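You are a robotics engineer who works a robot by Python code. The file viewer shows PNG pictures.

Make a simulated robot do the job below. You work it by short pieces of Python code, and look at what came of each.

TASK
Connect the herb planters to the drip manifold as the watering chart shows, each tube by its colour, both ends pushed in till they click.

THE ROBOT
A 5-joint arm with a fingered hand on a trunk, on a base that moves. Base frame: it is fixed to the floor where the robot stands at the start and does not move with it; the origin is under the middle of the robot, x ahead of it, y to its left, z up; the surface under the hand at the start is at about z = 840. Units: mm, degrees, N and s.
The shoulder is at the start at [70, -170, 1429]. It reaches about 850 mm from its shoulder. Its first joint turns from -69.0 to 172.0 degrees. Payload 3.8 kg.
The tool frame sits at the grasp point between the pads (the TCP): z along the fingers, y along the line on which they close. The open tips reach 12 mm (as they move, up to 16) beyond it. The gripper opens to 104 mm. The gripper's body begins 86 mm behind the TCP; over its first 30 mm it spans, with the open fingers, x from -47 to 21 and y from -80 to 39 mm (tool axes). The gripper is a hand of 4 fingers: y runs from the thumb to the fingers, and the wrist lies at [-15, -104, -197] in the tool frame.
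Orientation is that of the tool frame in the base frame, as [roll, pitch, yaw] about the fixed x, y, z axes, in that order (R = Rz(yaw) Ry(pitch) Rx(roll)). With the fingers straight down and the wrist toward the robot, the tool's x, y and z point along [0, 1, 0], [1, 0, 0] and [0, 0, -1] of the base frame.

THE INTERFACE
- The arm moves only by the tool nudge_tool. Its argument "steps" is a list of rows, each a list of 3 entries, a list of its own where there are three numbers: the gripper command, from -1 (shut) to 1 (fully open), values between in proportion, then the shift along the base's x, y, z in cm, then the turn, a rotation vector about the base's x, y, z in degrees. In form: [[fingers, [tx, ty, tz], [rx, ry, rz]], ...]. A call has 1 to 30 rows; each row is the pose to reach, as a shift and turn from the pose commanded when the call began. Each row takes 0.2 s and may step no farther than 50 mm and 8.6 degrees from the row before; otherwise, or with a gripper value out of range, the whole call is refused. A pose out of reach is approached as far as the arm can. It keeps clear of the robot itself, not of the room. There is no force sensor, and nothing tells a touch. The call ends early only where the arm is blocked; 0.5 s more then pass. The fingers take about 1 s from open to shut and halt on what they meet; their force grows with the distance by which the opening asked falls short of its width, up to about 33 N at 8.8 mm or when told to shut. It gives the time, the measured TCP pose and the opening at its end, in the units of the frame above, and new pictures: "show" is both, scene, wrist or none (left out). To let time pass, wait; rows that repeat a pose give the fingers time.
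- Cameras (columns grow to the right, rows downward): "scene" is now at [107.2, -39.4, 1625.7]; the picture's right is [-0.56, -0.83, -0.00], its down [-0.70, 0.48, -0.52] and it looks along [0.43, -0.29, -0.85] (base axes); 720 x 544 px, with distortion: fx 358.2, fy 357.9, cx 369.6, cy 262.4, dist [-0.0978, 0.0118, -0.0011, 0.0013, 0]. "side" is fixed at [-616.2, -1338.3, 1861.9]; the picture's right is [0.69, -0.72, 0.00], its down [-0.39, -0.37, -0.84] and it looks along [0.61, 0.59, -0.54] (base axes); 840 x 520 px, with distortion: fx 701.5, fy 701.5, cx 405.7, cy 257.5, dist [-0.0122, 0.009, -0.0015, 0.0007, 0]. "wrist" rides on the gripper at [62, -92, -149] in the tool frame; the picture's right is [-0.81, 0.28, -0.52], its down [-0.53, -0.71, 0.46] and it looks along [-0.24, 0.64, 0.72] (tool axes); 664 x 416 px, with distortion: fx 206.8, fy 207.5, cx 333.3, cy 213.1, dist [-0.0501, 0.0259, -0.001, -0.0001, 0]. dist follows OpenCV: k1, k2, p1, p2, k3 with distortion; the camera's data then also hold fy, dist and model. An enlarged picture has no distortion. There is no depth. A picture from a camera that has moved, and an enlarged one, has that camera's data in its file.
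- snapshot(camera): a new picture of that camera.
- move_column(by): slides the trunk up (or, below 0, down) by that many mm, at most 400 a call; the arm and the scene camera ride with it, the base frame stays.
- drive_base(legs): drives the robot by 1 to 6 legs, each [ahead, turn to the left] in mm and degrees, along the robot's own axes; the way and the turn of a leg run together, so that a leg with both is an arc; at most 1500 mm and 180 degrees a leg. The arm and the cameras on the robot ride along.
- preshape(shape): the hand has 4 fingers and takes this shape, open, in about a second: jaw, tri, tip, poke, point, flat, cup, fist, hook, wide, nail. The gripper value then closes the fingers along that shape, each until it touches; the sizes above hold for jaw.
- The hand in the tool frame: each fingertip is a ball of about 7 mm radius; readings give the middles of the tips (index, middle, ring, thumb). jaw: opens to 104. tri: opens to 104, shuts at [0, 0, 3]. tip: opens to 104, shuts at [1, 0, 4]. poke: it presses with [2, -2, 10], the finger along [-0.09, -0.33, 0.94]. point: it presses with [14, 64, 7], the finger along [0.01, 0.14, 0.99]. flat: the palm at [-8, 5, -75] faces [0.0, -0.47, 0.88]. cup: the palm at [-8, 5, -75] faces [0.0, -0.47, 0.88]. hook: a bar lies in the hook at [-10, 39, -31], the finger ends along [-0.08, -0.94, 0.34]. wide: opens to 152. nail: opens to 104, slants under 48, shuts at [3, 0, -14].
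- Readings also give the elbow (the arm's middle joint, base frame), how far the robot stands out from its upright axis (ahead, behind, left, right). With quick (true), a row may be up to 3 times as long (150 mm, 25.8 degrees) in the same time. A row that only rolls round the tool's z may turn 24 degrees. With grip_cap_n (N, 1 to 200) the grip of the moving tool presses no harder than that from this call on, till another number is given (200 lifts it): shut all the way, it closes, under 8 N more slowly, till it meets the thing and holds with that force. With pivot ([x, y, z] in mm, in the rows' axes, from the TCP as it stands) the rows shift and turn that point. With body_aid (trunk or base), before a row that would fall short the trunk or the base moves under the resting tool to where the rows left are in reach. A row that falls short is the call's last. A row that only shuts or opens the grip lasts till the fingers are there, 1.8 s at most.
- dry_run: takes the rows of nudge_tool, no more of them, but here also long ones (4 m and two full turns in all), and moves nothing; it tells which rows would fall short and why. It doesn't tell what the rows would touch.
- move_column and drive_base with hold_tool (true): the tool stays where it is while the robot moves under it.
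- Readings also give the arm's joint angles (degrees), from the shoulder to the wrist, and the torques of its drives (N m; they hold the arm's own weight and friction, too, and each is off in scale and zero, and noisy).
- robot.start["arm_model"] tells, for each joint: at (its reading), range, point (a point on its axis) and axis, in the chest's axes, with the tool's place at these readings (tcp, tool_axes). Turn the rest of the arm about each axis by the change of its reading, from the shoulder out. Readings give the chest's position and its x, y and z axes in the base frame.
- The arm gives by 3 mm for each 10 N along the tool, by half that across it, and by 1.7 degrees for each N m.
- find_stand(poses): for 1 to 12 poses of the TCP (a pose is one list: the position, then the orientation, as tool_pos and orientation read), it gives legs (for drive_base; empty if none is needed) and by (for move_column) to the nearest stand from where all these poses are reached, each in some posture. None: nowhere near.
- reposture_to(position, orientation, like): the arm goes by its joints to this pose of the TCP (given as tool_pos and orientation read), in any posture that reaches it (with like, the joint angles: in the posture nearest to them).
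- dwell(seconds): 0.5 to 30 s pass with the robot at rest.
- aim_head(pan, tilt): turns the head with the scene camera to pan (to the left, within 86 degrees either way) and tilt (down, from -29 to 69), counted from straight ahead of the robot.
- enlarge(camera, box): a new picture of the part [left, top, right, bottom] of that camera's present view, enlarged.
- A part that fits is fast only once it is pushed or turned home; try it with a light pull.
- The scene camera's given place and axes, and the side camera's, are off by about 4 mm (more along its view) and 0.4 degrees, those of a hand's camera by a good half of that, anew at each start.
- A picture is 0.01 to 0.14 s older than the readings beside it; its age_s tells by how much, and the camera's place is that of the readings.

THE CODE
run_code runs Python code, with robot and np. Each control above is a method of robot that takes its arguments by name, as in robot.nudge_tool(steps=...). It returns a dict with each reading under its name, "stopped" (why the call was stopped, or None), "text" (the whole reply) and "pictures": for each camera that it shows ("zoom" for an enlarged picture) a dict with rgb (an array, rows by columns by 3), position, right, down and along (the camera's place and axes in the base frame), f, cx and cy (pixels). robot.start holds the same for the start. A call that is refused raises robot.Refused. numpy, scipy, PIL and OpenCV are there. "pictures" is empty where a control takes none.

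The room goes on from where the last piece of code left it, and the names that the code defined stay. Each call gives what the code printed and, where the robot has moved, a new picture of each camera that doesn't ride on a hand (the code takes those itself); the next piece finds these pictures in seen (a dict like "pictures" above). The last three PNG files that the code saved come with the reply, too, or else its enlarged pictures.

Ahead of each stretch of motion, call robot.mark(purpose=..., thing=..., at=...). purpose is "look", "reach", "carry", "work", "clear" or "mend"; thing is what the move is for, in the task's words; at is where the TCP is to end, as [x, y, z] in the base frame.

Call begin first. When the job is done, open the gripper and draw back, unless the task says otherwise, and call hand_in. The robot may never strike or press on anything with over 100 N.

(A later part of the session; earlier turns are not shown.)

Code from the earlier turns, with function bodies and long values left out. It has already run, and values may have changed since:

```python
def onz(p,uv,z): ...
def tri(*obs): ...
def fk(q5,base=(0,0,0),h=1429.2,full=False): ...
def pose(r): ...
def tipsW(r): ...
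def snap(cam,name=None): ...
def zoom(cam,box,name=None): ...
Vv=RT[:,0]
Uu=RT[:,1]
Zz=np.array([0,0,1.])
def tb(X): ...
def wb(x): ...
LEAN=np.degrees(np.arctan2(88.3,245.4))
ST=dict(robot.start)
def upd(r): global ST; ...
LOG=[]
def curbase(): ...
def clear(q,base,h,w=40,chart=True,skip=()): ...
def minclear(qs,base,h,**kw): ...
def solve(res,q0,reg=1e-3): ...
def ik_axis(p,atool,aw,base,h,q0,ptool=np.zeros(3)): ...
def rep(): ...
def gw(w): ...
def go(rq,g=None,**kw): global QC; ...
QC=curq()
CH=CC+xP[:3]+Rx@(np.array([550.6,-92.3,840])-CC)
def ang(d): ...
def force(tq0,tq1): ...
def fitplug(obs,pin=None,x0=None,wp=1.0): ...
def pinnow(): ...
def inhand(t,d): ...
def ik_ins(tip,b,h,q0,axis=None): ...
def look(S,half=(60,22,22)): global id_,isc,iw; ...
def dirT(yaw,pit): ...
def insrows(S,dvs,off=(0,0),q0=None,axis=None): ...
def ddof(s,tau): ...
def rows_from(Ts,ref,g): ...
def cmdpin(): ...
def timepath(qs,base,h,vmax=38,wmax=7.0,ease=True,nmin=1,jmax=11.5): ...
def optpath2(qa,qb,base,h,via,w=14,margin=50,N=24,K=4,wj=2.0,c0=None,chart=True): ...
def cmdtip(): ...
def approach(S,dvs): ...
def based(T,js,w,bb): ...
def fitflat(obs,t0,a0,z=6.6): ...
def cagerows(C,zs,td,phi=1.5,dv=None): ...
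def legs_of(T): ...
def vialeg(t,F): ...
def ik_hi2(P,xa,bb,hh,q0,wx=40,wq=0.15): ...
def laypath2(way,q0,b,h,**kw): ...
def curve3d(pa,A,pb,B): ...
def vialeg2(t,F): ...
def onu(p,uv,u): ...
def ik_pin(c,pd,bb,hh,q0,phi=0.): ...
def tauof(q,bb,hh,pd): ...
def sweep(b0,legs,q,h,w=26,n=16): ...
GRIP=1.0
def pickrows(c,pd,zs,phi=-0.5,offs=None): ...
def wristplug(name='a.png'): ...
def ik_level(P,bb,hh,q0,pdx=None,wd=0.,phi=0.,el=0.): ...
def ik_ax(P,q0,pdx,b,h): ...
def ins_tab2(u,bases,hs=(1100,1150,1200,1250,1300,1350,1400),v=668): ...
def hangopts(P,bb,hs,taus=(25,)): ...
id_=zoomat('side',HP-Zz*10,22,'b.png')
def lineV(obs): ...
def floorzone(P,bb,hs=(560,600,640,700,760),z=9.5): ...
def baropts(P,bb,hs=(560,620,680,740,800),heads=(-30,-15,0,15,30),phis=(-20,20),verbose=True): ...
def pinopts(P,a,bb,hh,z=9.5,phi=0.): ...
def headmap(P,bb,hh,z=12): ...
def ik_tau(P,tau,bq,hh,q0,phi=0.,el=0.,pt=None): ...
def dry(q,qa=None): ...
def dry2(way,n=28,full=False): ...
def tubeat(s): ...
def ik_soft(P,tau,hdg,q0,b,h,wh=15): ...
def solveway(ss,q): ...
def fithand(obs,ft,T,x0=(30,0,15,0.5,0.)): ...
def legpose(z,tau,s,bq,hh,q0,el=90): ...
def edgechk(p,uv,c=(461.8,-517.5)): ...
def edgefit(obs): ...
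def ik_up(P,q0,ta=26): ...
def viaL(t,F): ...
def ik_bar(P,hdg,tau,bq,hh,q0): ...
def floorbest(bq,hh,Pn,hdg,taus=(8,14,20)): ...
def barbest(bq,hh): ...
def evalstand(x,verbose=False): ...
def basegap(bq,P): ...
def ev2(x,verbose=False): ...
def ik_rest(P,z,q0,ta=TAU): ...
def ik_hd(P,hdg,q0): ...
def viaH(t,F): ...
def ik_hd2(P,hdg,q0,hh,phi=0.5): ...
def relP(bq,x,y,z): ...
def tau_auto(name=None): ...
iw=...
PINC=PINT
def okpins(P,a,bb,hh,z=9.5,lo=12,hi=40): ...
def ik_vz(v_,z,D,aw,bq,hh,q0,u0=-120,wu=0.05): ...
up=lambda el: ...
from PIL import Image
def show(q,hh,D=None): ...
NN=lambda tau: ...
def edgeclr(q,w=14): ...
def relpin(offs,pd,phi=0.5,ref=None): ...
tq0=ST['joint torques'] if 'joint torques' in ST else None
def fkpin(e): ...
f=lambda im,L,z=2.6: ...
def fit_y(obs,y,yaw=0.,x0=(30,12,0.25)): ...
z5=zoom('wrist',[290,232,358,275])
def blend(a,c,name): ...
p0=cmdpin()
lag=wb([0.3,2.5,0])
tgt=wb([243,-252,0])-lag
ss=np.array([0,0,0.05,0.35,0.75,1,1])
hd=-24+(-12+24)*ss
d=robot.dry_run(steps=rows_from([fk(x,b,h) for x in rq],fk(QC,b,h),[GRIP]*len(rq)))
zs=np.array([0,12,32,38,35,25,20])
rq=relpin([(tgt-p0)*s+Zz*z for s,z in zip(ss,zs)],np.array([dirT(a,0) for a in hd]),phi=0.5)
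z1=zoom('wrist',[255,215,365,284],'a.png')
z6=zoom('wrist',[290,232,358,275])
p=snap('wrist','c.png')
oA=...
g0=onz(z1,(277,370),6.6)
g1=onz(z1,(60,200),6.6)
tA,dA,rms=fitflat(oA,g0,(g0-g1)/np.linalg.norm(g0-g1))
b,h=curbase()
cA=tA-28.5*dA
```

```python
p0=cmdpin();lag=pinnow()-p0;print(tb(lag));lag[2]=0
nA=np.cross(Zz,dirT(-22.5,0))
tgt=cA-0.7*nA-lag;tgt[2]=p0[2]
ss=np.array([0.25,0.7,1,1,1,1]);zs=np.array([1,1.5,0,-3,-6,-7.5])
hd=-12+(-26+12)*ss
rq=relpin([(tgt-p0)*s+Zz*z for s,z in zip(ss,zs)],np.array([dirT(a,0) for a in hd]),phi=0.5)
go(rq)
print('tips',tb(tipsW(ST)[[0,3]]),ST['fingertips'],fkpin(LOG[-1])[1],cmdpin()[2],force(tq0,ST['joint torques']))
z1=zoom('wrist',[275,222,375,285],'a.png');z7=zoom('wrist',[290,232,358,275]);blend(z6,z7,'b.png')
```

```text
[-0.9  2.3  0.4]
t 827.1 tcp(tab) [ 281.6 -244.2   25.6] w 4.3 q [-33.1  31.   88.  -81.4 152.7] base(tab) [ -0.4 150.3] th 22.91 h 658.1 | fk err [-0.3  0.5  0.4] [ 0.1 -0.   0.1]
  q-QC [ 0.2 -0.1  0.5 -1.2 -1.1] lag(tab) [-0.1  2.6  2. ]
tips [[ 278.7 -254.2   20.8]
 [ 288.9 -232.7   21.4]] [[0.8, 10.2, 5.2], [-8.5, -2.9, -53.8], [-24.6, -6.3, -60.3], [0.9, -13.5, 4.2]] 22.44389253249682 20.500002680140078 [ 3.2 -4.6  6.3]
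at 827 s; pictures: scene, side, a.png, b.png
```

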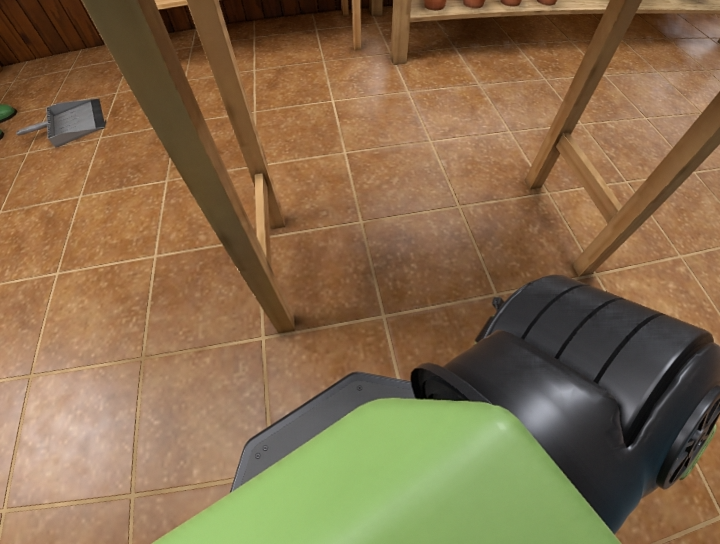

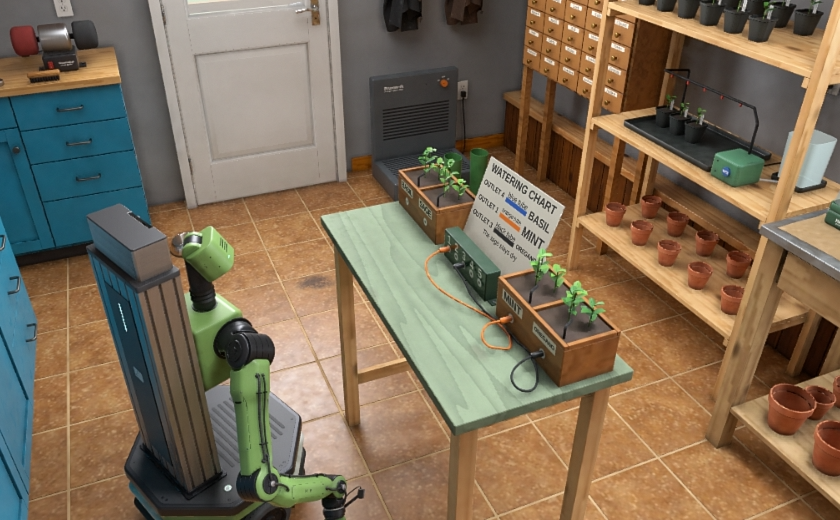

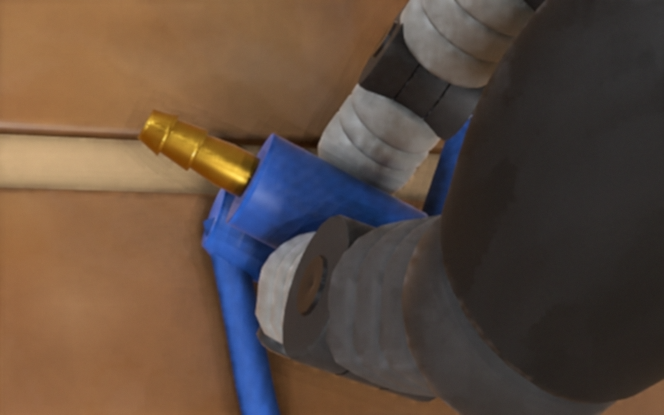

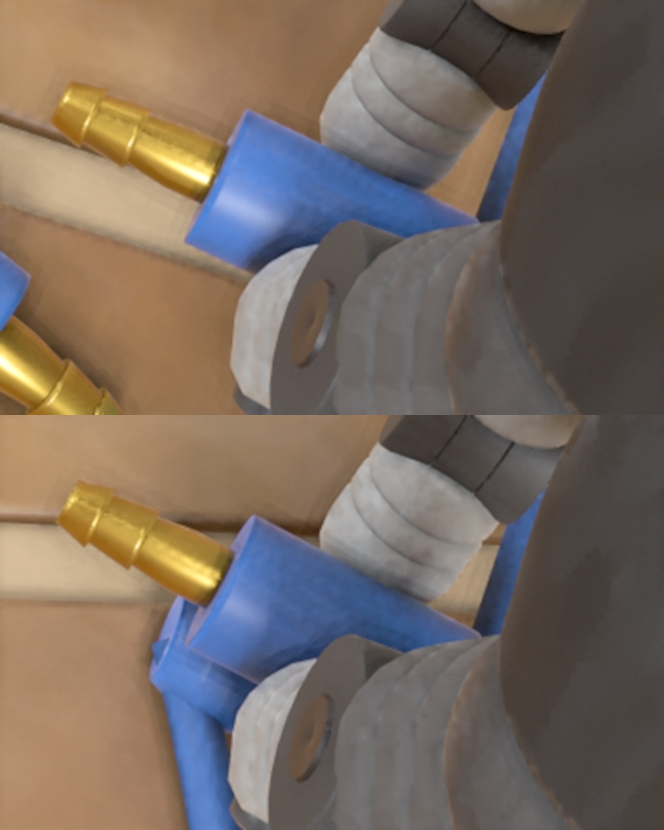

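```python
rq=relpin([Zz*-0.8,Zz*-1.6,Zz*-2.0,Zz*-2.0],dirT(-26,0),phi=0.5)
go(rq,grip_cap_n=1.5)
print('tips',tb(tipsW(ST)[[0,3]]),ST['fingertips'],fkpin(LOG[-1])[1],cmdpin()[2],force(tq0,ST['joint torques']))
z8=zoom('wrist',[290,232,358,275]);blend(z7,z8,'b.png')
```

```text
t 828.3 tcp(tab) [ 281.2 -244.3   22.6] w 5.7 q [-32.8  30.8  87.2 -80.9 152.5] base(tab) [ -0.3 150.2] th 22.90 h 657.9 | fk err [-0.7  0.1  0.3] [-0.  0. -0.]
  q-QC [ 0.2 -0.1  0.3 -0.9 -1. ] lag(tab) [-0.6  2.   1.1]
tips [[ 278.3 -254.3   17.8]
 [ 287.6 -231.9   19.7]] [[0.8, 10.2, 5.2], [-8.8, -3.4, -51.0], [-25.4, -5.6, -58.8], [-0.1, -14.0, 2.7]] 19.33940981439862 18.30000268013995 [ 2.3 -4.2  6.2]
at 828 s; pictures: scene, side, b.png
```

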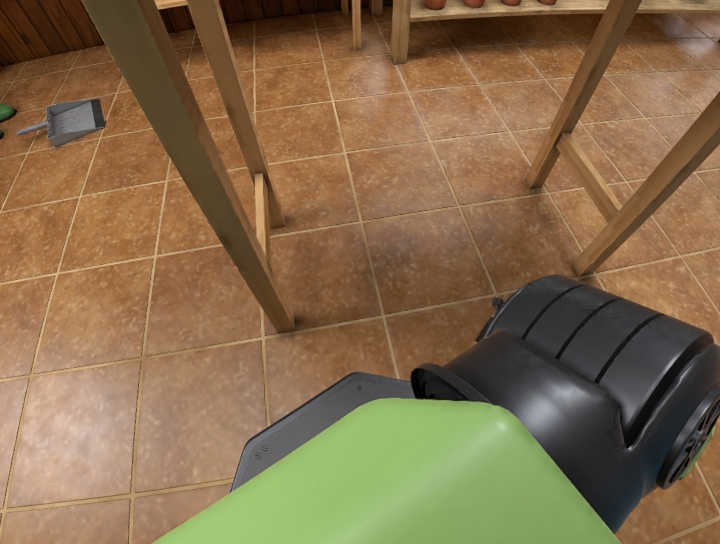

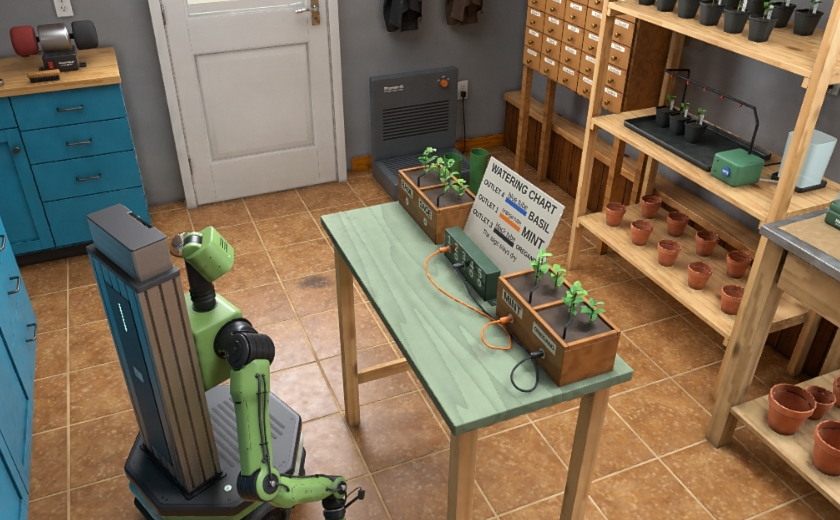

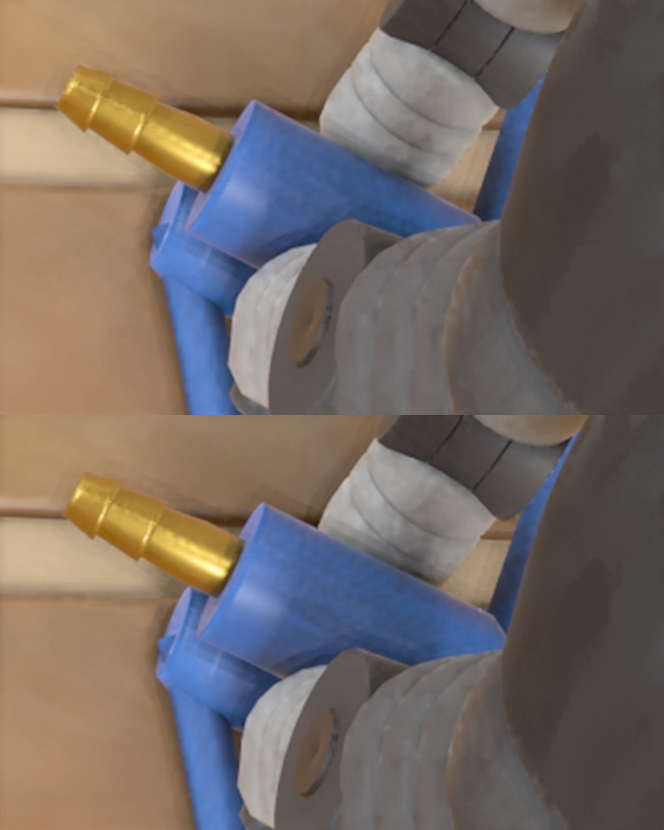

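```python
b,h=curbase();bq=b
print('tau flat',np.degrees(np.arcsin(pose(ST)[2,0])))
TAU=9;DD=ddof(1,TAU);TT=PINC+np.array([0,-0.7,0])+30.5*DD
qA=QC.copy();qI=np.array([22,38,70,-97,101.])
for j4 in (-45,-30,-15):
    def res(q):
        T=fk(q,bq,1000);n=T[:3,:3]@NN(TAU)
        return np.r_[0.1*(q-qA),0.1*(q-qI),60*n[2],10*(q[3]-j4),np.maximum(45-edgeclr(q),0),3*max(0,q[4]-162),3*max(0,q[2]-138),3*max(0,14-q[1]),3*max(0,-52-q[0])]
    q,e=solve(res,np.array([-45,15,130,j4,160.]))
    print('%.1f nz %.2f edge %.0f'%(e,(fk(q,bq,1000)[:3,:3]@NN(TAU))[2],edgeclr(q).min()),end=' ');show(q,1288)
ins_tab2(-163,[(0,150,22.9)],hs=(1250,1290,1330),v=655)
ins_tab2(-163,[(0,150,22.9)],hs=(1250,1290,1330),v=712)
```

```text
tau flat 9.799999999999999
18.9 nz -0.19 edge 43 [-45  13 139 -45 162] pin [381. 102. 903.] el 21 hdg -35 phi -66 tab 64 min 64 base 601 floor 853
15.6 nz -0.03 edge 45 [-48  14 138 -30 160] pin [377. 114. 934.] el 26 hdg -35 phi -64 tab 84 min 84 base 622 floor 874
15.6 nz -0.03 edge 45 [-47  14 123 -15 157] pin [377. 100. 871.] el 29 hdg -34 phi -61 tab 48 min 48 base 560 floor 811
(0, 150, 22.9)
   h1250 phi -1 q [  23   40   80 -105   99] cond 0.25  tab (31, 7) pl (18, 7)
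   h1290 phi -3 q [ 22  38  75 -99 101] cond 0.26  tab (30, 7) pl (18, 7)
   h1330 phi -4 q [ 21  36  69 -92 102] cond 0.27  tab (30, 7) pl (18, 7)
(0, 150, 22.9)
   h1250 phi -8 q [ 37  37  60 -95  94] cond 0.37  tab (29, 7) pl (-11, 6)
   h1290 phi -9 q [ 36  36  54 -89  95] cond 0.41  tab (29, 7) pl (-11, 6)
   h1330 phi -10 q [ 37  34  45 -81  96] cond 0.49  tab (28, 7) pl (-11, 6)
at 828 s; pictures: none, as the robot has not moved
```

```python
print(CH,LEAN)
qc=np.array([-48,14,138,-30,160.])
r1=relpin([Zz*0.3,Zz*2,Zz*10,Zz*28+dirT(-40,0)*6,Zz*45+dirT(-40,0)*14],dirT(-26,0),phi=0.5)
print([round(based(*fk(q,b,h,True),14,b)[0].min()) for q in r1])
h1=h+230;h2=h1+400
def via1(t,F):
    r=[]
    for ti,(T,js) in zip(t,F):
        r+=[2*max(0,60-based(T,js,14,b)[0].min()),40*(T[2,:3]@NN(TAU))*min(1,ti*3)]
    return np.array(r)
P1=optpath2(r1[-1],qc,b,h1,via1,N=20,K=3)
r3=timepath(P1,b,h1,vmax=40,wmax=7.5)
print(len(r3),{k:v for k,v in minclear(P1,b,h1,w=14).items() if v[0]<120})
for q in r3[::2]: show(q,h1)
S4=wb([682.5,-163,878.])
qpre,e=ik_axis(S4-Vv*26+Zz*2,DD,Vv,b,h2,qI,TT);print(qpre,e)
qpre0,e=ik_axis(S4-Vv*70+Zz*32,DD,Vv,b,h2,qI,TT)
def via3(t,F):
    r=[]
    for ti,(T,js) in zip(t,F):
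        p=tb(T[:3,3]);E=np.array([433,min(p[1]+40,115),843.]);fd=E-p if p[0]>450 else np.array([-10,0,-100.]);fd=fd/np.linalg.norm(fd);fd=wb(fd)
        r+=[25*(T[:3,:3]@NN(TAU))@fd,1.0*max(0,912-p[2]),0.3*max(0,p[2]-990)]
    return np.array(r)
P3=optpath2(qc,qpre0,b,h2,via3,N=20,K=3)
P3=np.vstack([P3,np.linspace(qpre0,qpre,12)[1:]])
from scipy.ndimage import gaussian_filter1d
r5=timepath(P3,b,h2,vmax=38,wmax=7)
print(len(r5),{k:v for k,v in minclear(P3,b,h2,w=14).items() if v[0]<120})
for q in r5: show(q,h2)
```

```text
[ 763.5 -118.9  840. ] 19.789781392703343
[13, 13, 13, 19, 28]
15 {}
[-40  36  99 -81 162] pin [ 299. -242.  294.] el 8 hdg -25 phi -3 tab 265 min 265 base 158 floor 288
[-44  36 107 -71 165] pin [ 314. -188.  303.] el 12 hdg -22 phi -15 tab 269 min 269 base 142 floor 293
[-48  35 113 -60 167] pin [ 327. -126.  320.] el 14 hdg -21 phi -29 tab 274 min 274 base 109 floor 307
[-50  34 117 -47 168] pin [340. -64. 344.] el 17 hdg -20 phi -42 tab 278 min 278 base 109 floor 325
[-51  31 120 -35 168] pin [353.  -5. 380.] el 20 hdg -22 phi -54 tab 272 min 272 base 119 floor 346
[-50  26 126 -29 168] pin [364.  51. 435.] el 22 hdg -28 phi -63 tab 251 min 234 base 149 floor 387
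[-49  18 134 -29 164] pin [374.  96. 500.] el 24 hdg -33 phi -65 tab 221 min 191 base 199 floor 444
[-48  14 138 -30 160] pin [379. 115. 535.] el 26 hdg -35 phi -64 tab 204 min 173 base 229 floor 475
[  15.9   39.3   84.3 -103.5  103.7] 8.09608599984509e-06
18 {'table': (34, 10), 'plR': (98, 6), 'man': (47, 7)}
[-45  17 139 -35 161] pin [392. 113. 933.] el 27 hdg -33 phi -62 tab 75 min 75 base 626 floor 876
[-41  22 139 -45 162] pin [414. 105. 933.] el 29 hdg -30 phi -59 tab 66 min 66 base 632 floor 879
[-36  26 140 -54 162] pin [438.  92. 933.] el 31 hdg -26 phi -55 tab 55 min 55 base 641 floor 883
[-32  30 139 -62 161] pin [459.  76. 932.] el 33 hdg -23 phi -49 tab 50 min 50 base 651 floor 887
[-28  32 138 -69 159] pin [479.  58. 929.] el 34 hdg -20 phi -44 tab 50 min 50 base 660 floor 890
[-24  34 136 -75 157] pin [496.  39. 925.] el 35 hdg -17 phi -38 tab 51 min 51 base 668 floor 891
[-21  35 134 -81 153] pin [511.  20. 920.] el 35 hdg -13 phi -32 tab 53 min 53 base 676 floor 893
[-17  36 131 -86 149] pin [525.  -0. 915.] el 33 hdg -10 phi -27 tab 55 min 55 base 684 floor 895
[-14  37 128 -91 144] pin [536. -20. 912.] el 31 hdg -7 phi -22 tab 59 min 59 base 694 floor 899
[-11  38 125 -96 139] pin [546. -41. 909.] el 28 hdg -4 phi -16 tab 60 min 60 base 705 floor 900
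[  -7   39  121 -100  134] pin [556. -63. 908.] el 25 hdg -2 phi -11 tab 60 min 60 base 708 floor 900
[  -4   39  117 -104  129] pin [564. -85. 908.] el 20 hdg -0 phi -7 tab 61 min 61 base 712 floor 901
[   0   40  113 -107  123] pin [ 571. -108.  908.] el 15 hdg 0 phi -3 tab 62 min 62 base 718 floor 902
[   3   41  107 -110  116] pin [ 577. -131.  909.] el 9 hdg 0 phi 1 tab 62 min 62 base 724 floor 902
[   7   42  102 -112  110] pin [ 581. -153.  909.] el 3 hdg 0 phi 3 tab 62 min 62 base 731 floor 902
[  11   42   94 -110  106] pin [ 597. -164.  901.] el 0 hdg -0 phi 3 tab 54 min 54 base 735 floor 894
[  14   40   87 -106  104] pin [ 617. -164.  886.] el 0 hdg -0 phi 1 tab 40 min 40 base 735 floor 880
[  16   39   84 -104  104] pin [ 626. -164.  880.] el -0 hdg -0 phi -0 tab 34 min 34 base 735 floor 874
at 828 s; pictures: none, as the robot has not moved
```

```python
h1=h+255;h2=h1+400
P1=optpath2(r1[-1],qc,b,h1,via1,N=20,K=3);r3=timepath(P1,b,h1,vmax=40,wmax=7.5)
qpre,e=ik_axis(S4-Vv*26+Zz*2,DD,Vv,b,h2,qI,TT);qpre0,e=ik_axis(S4-Vv*70+Zz*32,DD,Vv,b,h2,qI,TT)
P3=optpath2(qc,qpre0,b,h2,via3,N=20,K=3);P3=np.vstack([P3,np.linspace(qpre0,qpre,12)[1:]]);r5=timepath(P3,b,h2,vmax=38,wmax=7)
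print(r3[:,4].max(),r5[:,3].min(),r5[:,2].max(),{k:v for k,v in minclear(P3,b,h2,w=14).items() if v[0]<120},min(v[0] for v in minclear(P1,b,h1,w=14).values()),[min(v[0] for v in clear(qc,b,hh,w=14).values()) for hh in np.arange(h1,h2+1,50)])
PICS=[]
def held(lab):
    z=robot.enlarge(camera='wrist',box=[290,232,358,275])['pictures']['zoom'];PICS.append(z)
    f=ST['fingertips'];s=f[0][1]-f[3][1];print(lab,'sep %.1f'%s,ST['width'],f[0],f[3]);return s>19.5
def sheet(name,L):
    ims=[((p['rgb']/255.)**0.75*255).astype(np.uint8) for p in L]
    if len(ims)%2: ims.append(ims[-1]*0)
    Image.fromarray(np.vstack([np.hstack(ims[i:i+2]) for i in range(0,len(ims),2)])).save(name)
robot.mark(purpose='carry',thing='blue tube plug to outlet 4',at=fk(qpre,b,h2)[:3,3].round().tolist())
go(r1,grip_cap_n=12)
ok=held('lifted')
if ok:
    upd(robot.move_column(by=255));ok=held('col1')
if ok:
    go(r3);ok=held('turned')
sheet('a.png',[z8]+PICS)
```

```text
168.04034211428225 -107.82408392752399 137.689642204659 {'table': (34, 7), 'plR': (98, 6), 'man': (47, 7)} 173 [173, 155, 134, 101, 65, 44, 43, 69, 101]
t 829.7 tcp(tab) [ 291.8 -253.8   68. ] w 6.1 q [-38.9  35.8  97.7 -84.3 160. ] base(tab) [ -0.1 150. ] th 22.91 h 657.9 | fk err [-0.4  0.8 -0.5] [-0.   0.  -0.1]
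  q-QC [ 0.1 -0.1  0.4 -0.8 -1.2] lag(tab) [-0.8  2.4  0.8]
lifted sep 21.3 6.1 [1.0, 8.5, 4.7] [0.8, -12.8, 3.1]
col1 sep 21.3 6.1 [1.0, 8.5, 4.7] [0.8, -12.8, 3.1]
t 837.2 tcp(tab) [376.9 113.1 559.3] w 6.0 q [-47.9  14.  138.7 -31.  158.8] base(tab) [  0.5 150.1] th 22.91 h 911.1 | fk err [ 0.5 -0.   0.1] [ 0.1  0.  -0. ]
  q-QC [ 0.1  0.   0.7 -1.  -1.2] lag(tab) [-0.1  1.2  2.7]
turned sep 23.1 6.0 [1.3, 10.3, 4.5] [0.8, -12.8, 3.1]
at 837 s; pictures: scene, side, a.png
```

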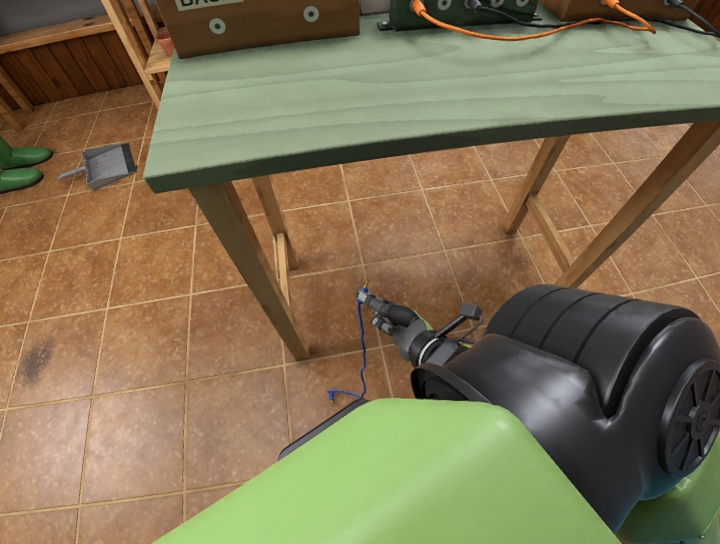

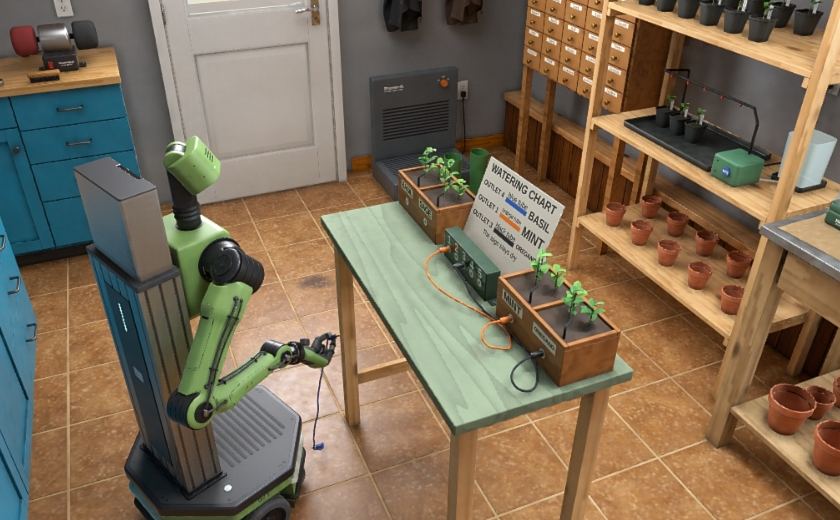

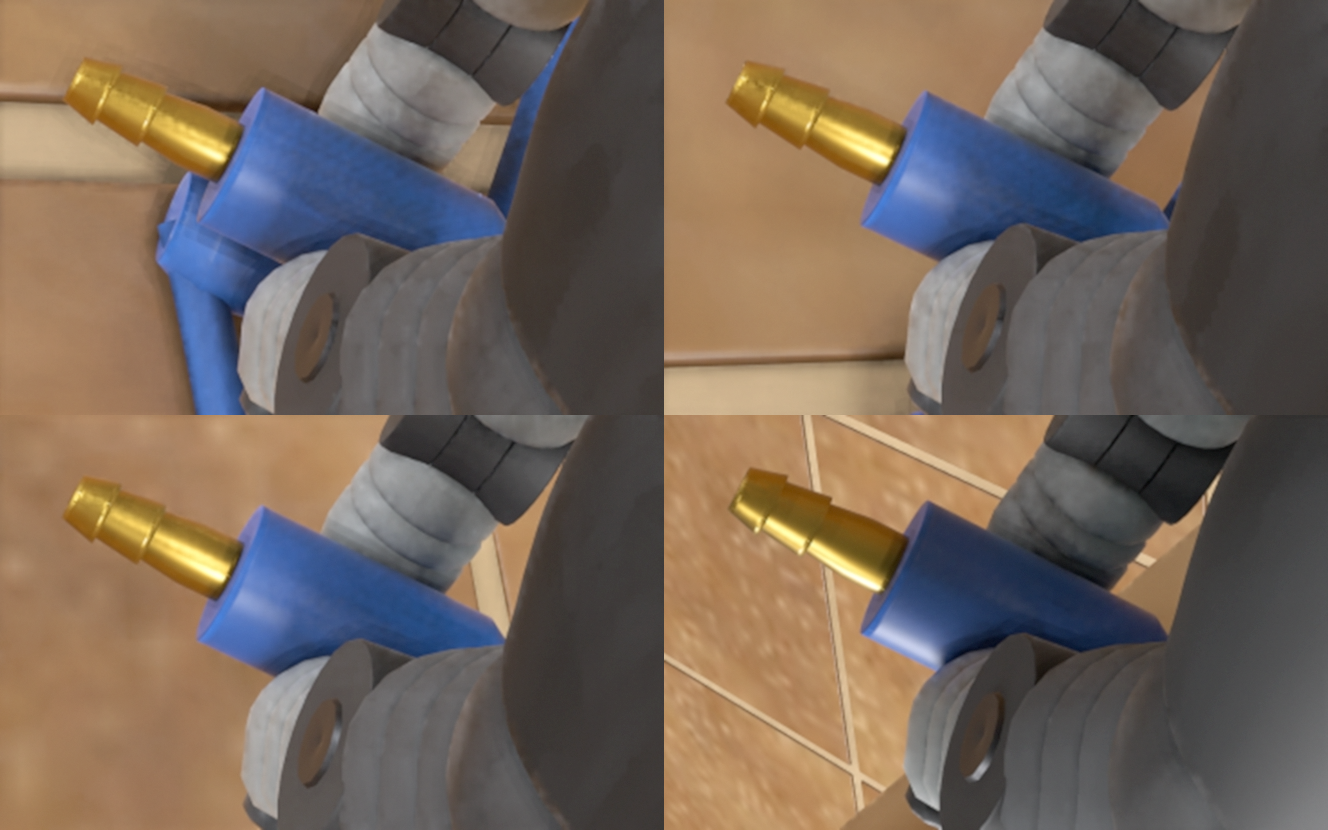

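```python
upd(robot.move_column(by=400));ok=held('col2');rep()
if ok:
    go(r5);ok=held('pre')
    look(S4)
```

```text
col2 sep 23.1 5.6 [1.3, 10.3, 4.5] [0.8, -12.8, 3.1]
t 845.6 tcp(tab) [376.3 111.6 958. ] w 5.6 q [-47.9  13.9 138.4 -30.7 158.7] base(tab) [  1.4 149. ] th 22.91 h 1310.8 | fk err [ 1.9 -0.5 -0.4] [0.1 0.  0.1]
t 849.7 tcp(tab) [ 623.  -164.5  884.1] w 5.2 q [  15.2   38.1   81.5 -100.2  103.5] base(tab) [  1.2 148.9] th 22.91 h 1310.8 | fk err [ 1.4 -1.  -0. ] [ 0.1 -0.   0.1]
  q-QC [-0.   0.1  0.6 -0.8 -1.1] lag(tab) [-1.7  1.1  2.7]
pre sep 23.1 5.2 [1.3, 10.3, 4.5] [0.8, -12.8, 3.1]
pred tip/socket px  wrist [[418.0, 247.0], [256.0, 169.0]] side [[343.0, 269.0], [496.0, 246.0]] scene [[385.0, 324.0], [338.0, 225.0]]
at 851 s; pictures: scene, side, a.png, b.png, c.png
```

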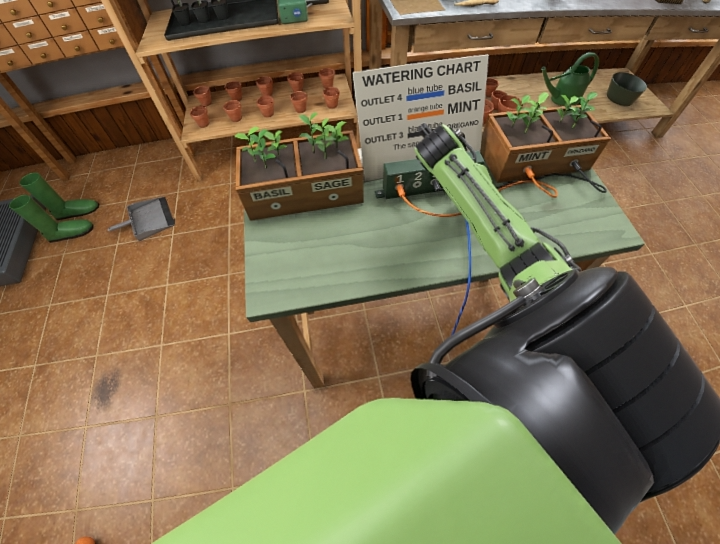

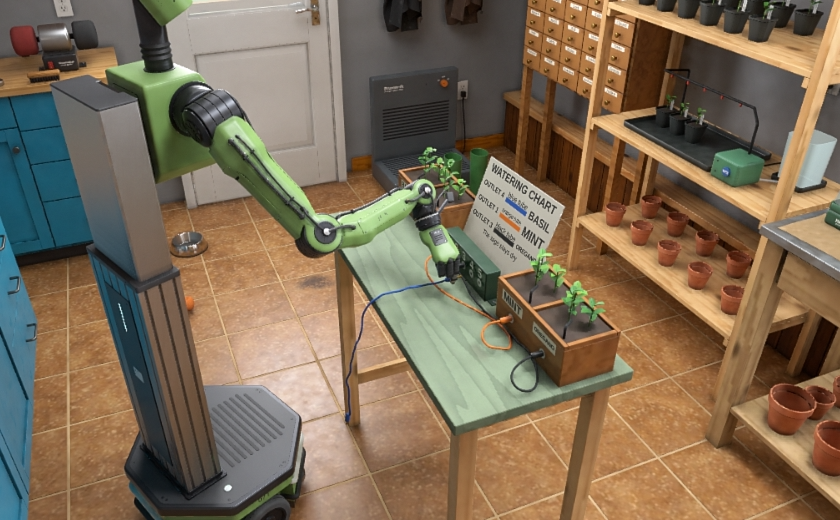

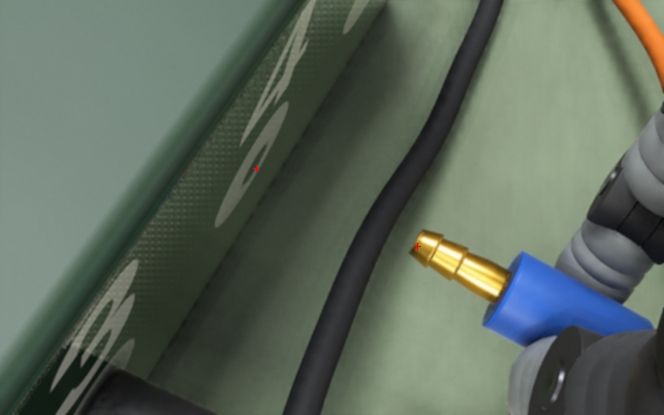

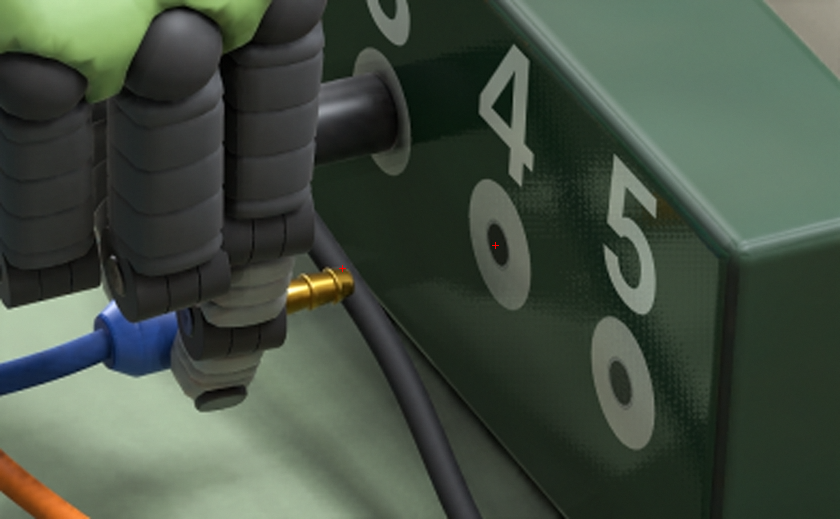

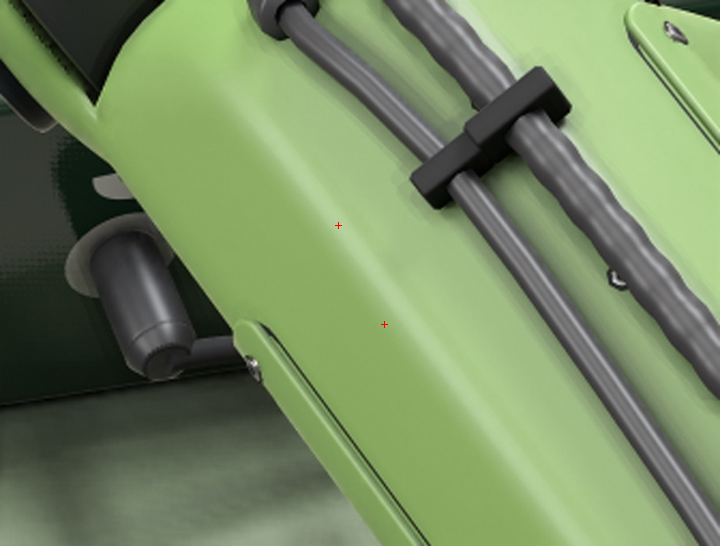

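```python
Sx,r_=tri((iw,(252,164)),(id_,(500,244)));Tx,r2=tri((iw,(416,244)),(id_,(350,283)))
print(tb(Sx),r_,tb(Tx),r2,'diff',tb(Sx-Tx))
obs=[(iw,'tip',(416,244)),(iw,'front',(505,289)),(iw,'side',(524,252)),(iw,'side',(556,268)),(iw,'side',(484,322)),(iw,'side',(520,344)),(id_,'tip',(350,283)),(id_,'barb',(292,280)),(id_,'barb',(292,310)),(id_,'side',(135,376)),(id_,'side',(170,371)),(id_,'rear',(106,344))]
t,d,rms=fitplug(obs,x0=(Tx,Vv));print(tb(t),ang(d),np.degrees(np.arcsin(d[2])),rms)
tt,dd=inhand(t,d)
```

```text
[ 683.3 -163.2  878.3] [0.1, 0.1] [ 655.2 -163.8  878.2] [0.2, 0.2] diff [28.1  0.6  0.1]
[ 655.1 -163.8  878.4] 0.3587381935336758 0.6448495734798045 0.20132861264271404
tip in tool [31.  -0.3 10.3] tau 7.7 yaw 0.3 grip behind tip 30.6 axis off pinch [-0.3  0.8  2.4]
at 851 s; pictures: none, as the robot has not moved
```

```python
TT,DD=tt,dd
robot.mark(purpose='work',thing='blue tube plug into outlet 4',at=(Sx-Vv*15+Zz*4).round().tolist())
go(approach(Sx,(-21,-12,-6,-4)))
look(Sx,half=(40,16,16));held('mouth')
```

```text
t 853.0 tcp(tab) [ 649.3 -163.6  883.7] w 5.3 q [ 21.5  37.1  73.1 -97.3  99.4] base(tab) [  1.3 149.1] th 22.91 h 1310.8 | fk err [ 0.3 -1.2  0.6] [0.  0.  0.1]
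  q-QC [ 0.1  0.   0.4 -0.5 -1.2] lag(tab) [-0.7  1.2  2.3]
pred tip/socket px  wrist [[335.0, 212.0], [324.0, 193.0]] side [[410.0, 256.0], [424.0, 252.0]] scene [[363.0, 277.0], [365.0, 265.0]]
mouth sep 23.1 5.3 [1.3, 10.3, 4.5] [0.8, -12.8, 3.1]
at 855 s; pictures: scene, side, a.png, b.png, c.png
```

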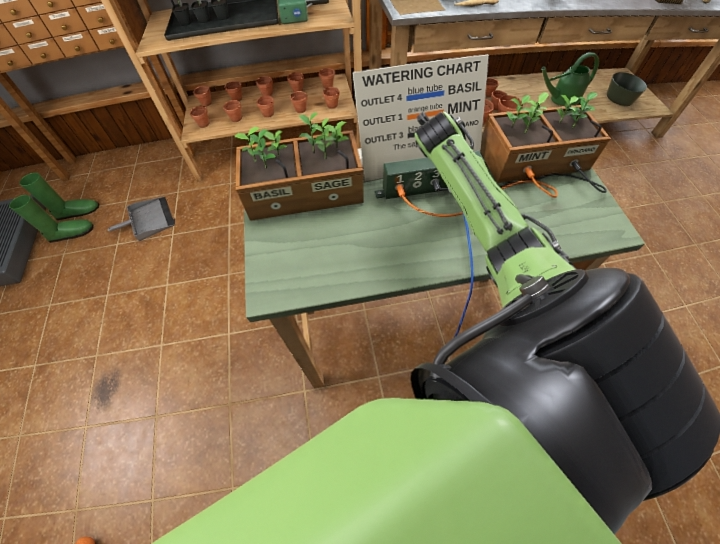

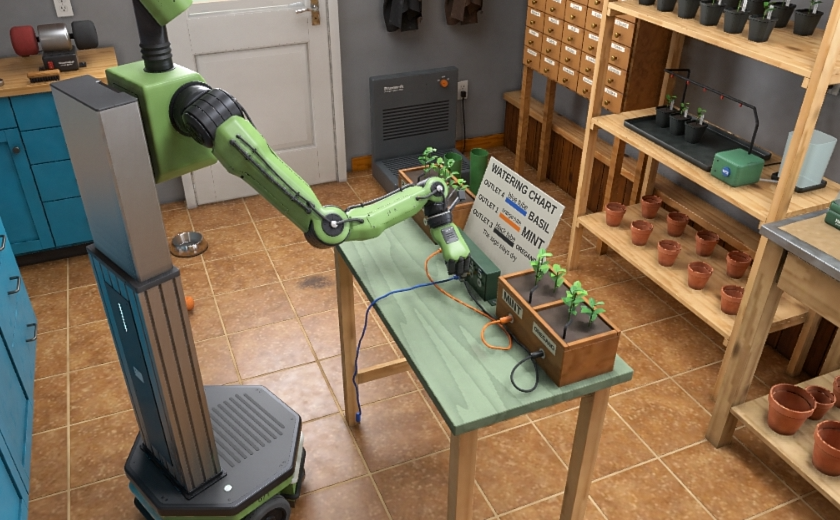

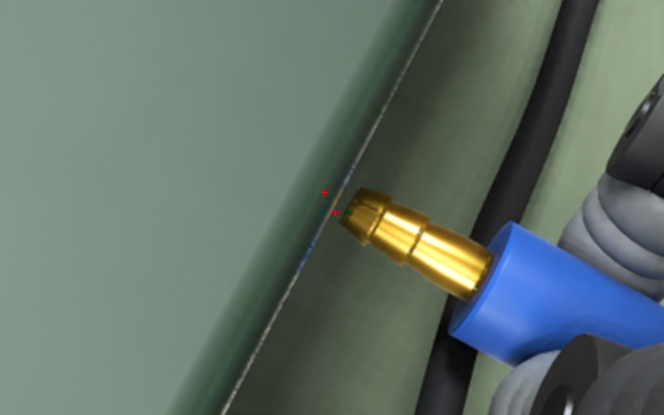

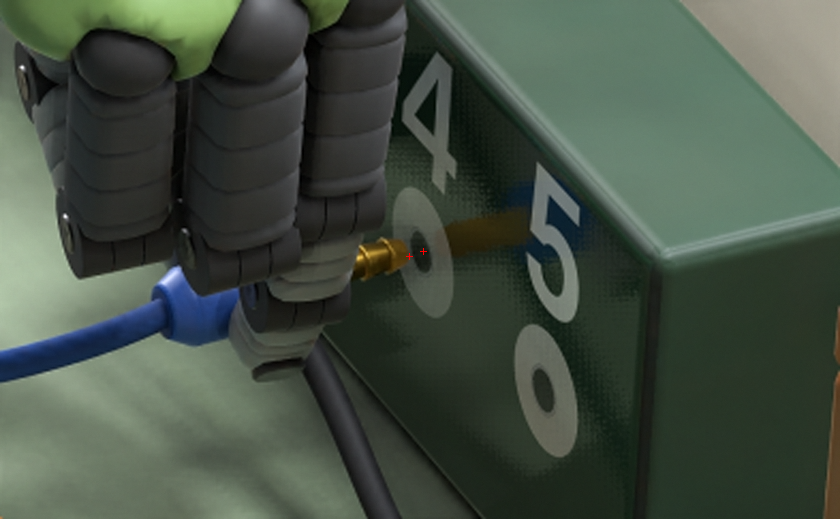

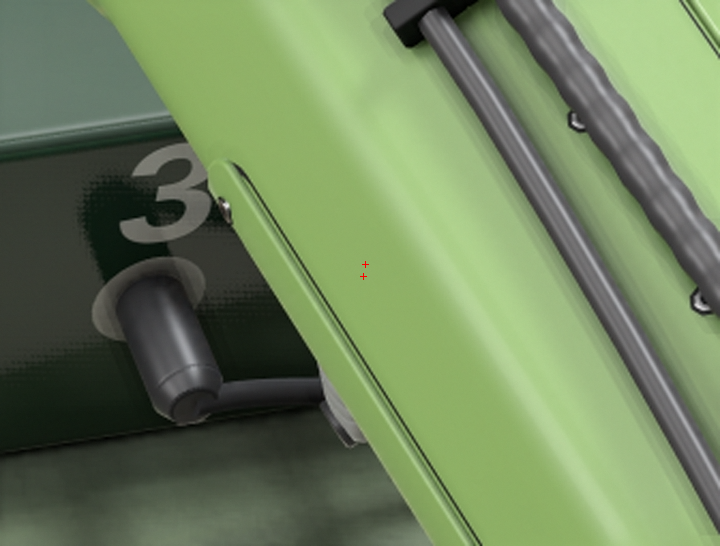

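```python
Tx,r2=tri((iw,(347,205)),(id_,(405,252)));print(tb(Tx),r2,tb(Sx-Tx))
tqa=ST['joint torques']
S_=cmdtip()+wb([3.3,0.0,-0.9])
go(insrows(S_,(-1.5,2,6,9,10)))
print(force(tqa,ST['joint torques']),tb(force(tqa,ST['joint torques'])))
look(Sx,half=(40,16,16));held('in')
```

```text
[ 680.4 -162.8  878.7] [0.3, 0.3] [ 3.  -0.4 -0.5]
t 859.5 tcp(tab) [ 658.2 -166.3  882.4] w 4.6 q [ 24.2  36.7  68.9 -95.4  98.3] base(tab) [ -1.2 149.1] th 22.89 h 1312.0 | fk err [0.4 0.4 1.4] [ 0.1  0.  -0.1]
  q-QC [-0.3  0.1  0.7 -0.8 -1. ] lag(tab) [-2.9  0.3  1.5]
[-6.6  3.2  2.2] [-7.3  0.3  2.2]
pred tip/socket px  wrist [[304.0, 187.0], [360.0, 224.0]] side [[435.0, 260.0], [393.0, 252.0]] scene [[359.0, 265.0], [364.0, 284.0]]
in sep 22.9 4.6 [1.3, 10.3, 4.5] [-0.3, -12.6, 3.6]
at 860 s; pictures: scene, side, a.png, b.png, c.png
```

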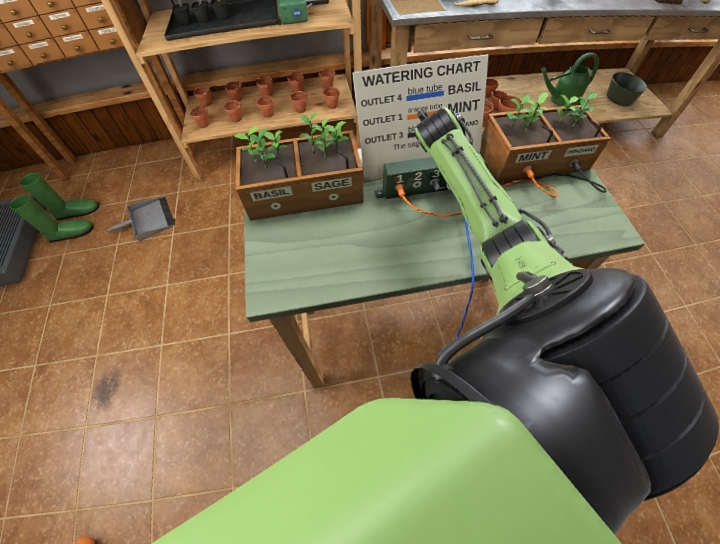

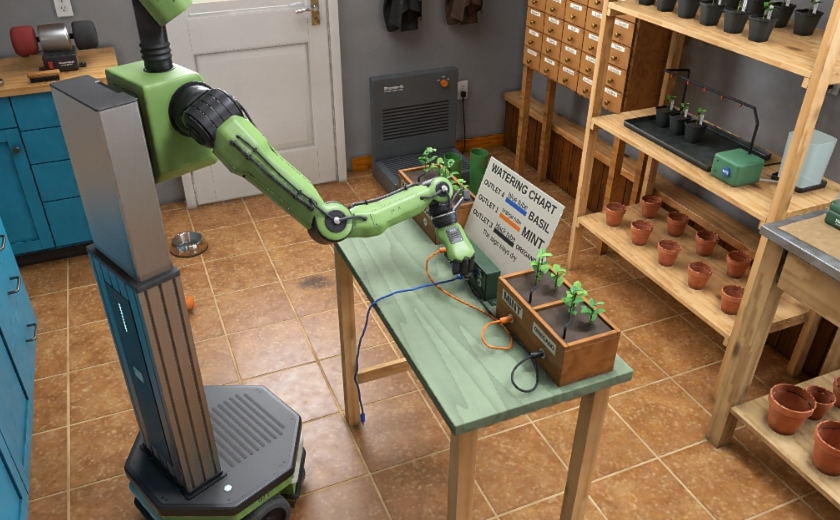

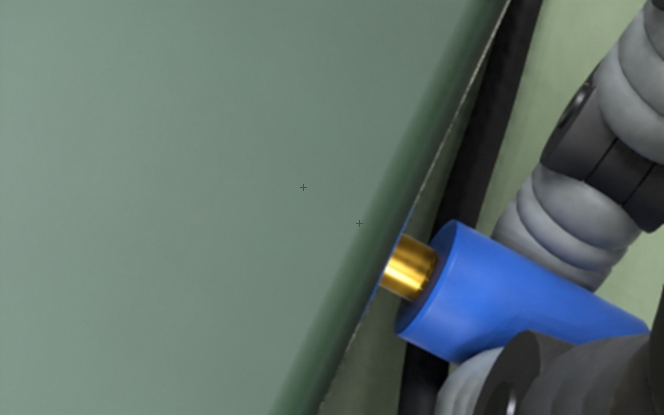

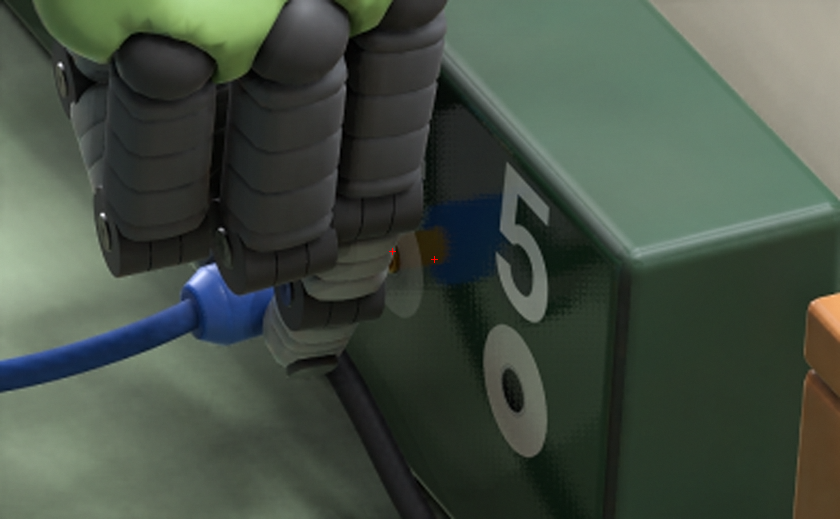

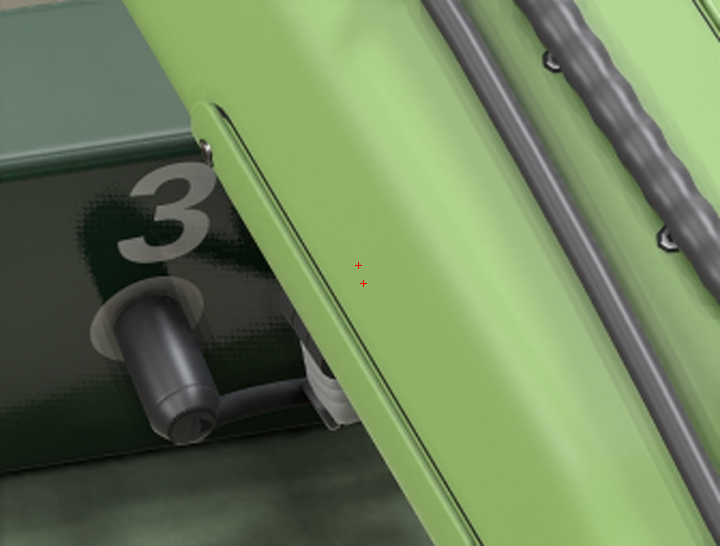

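```python
c0=cmdtip();b,h=curbase();q=QC;qs=[]
for dv,du in ((0.3,0),(2,0.5),(5,1.7),(8,3),(11,4.3),(13.5,5.2),(14,5.5)):
    q,e=ik_ins(c0+Vv*dv+Uu*du,b,h,q);assert e<0.05;qs.append(q)
print(qs[-1].round(),clear(qs[-1],b,h,w=14)['man'])
go(np.array(qs),grip_cap_n=21)
print(tb(force(tqa,ST['joint torques'])))
look(Sx,half=(40,16,16));held('push')
```

```text
[ 28.  36.  64. -93.  98.] (-5, 6)
t 861.9 tcp(tab) [ 670.9 -163.1  882.9] w 3.2 q [ 27.8  36.   64.  -93.9  97. ] base(tab) [ -2.3 149.4] th 22.87 h 1311.0 | fk err [-1.2  1.  -0.2] [-0.1  0.2 -0. ]
  q-QC [-0.2  0.2  0.5 -1.3 -1. ] lag(tab) [-4.8 -2.   1.4]
[-17.3  -5.1   7. ]
pred tip/socket px  wrist [[251.0, 171.0], [423.0, 239.0]] side [[463.0, 247.0], [362.0, 266.0]] scene [[342.0, 238.0], [383.0, 302.0]]
push sep 19.6 3.2 [0.8, 10.3, 4.9] [-1.1, -9.3, 3.0]
at 864 s; pictures: scene, side, a.png, b.png, c.png
```

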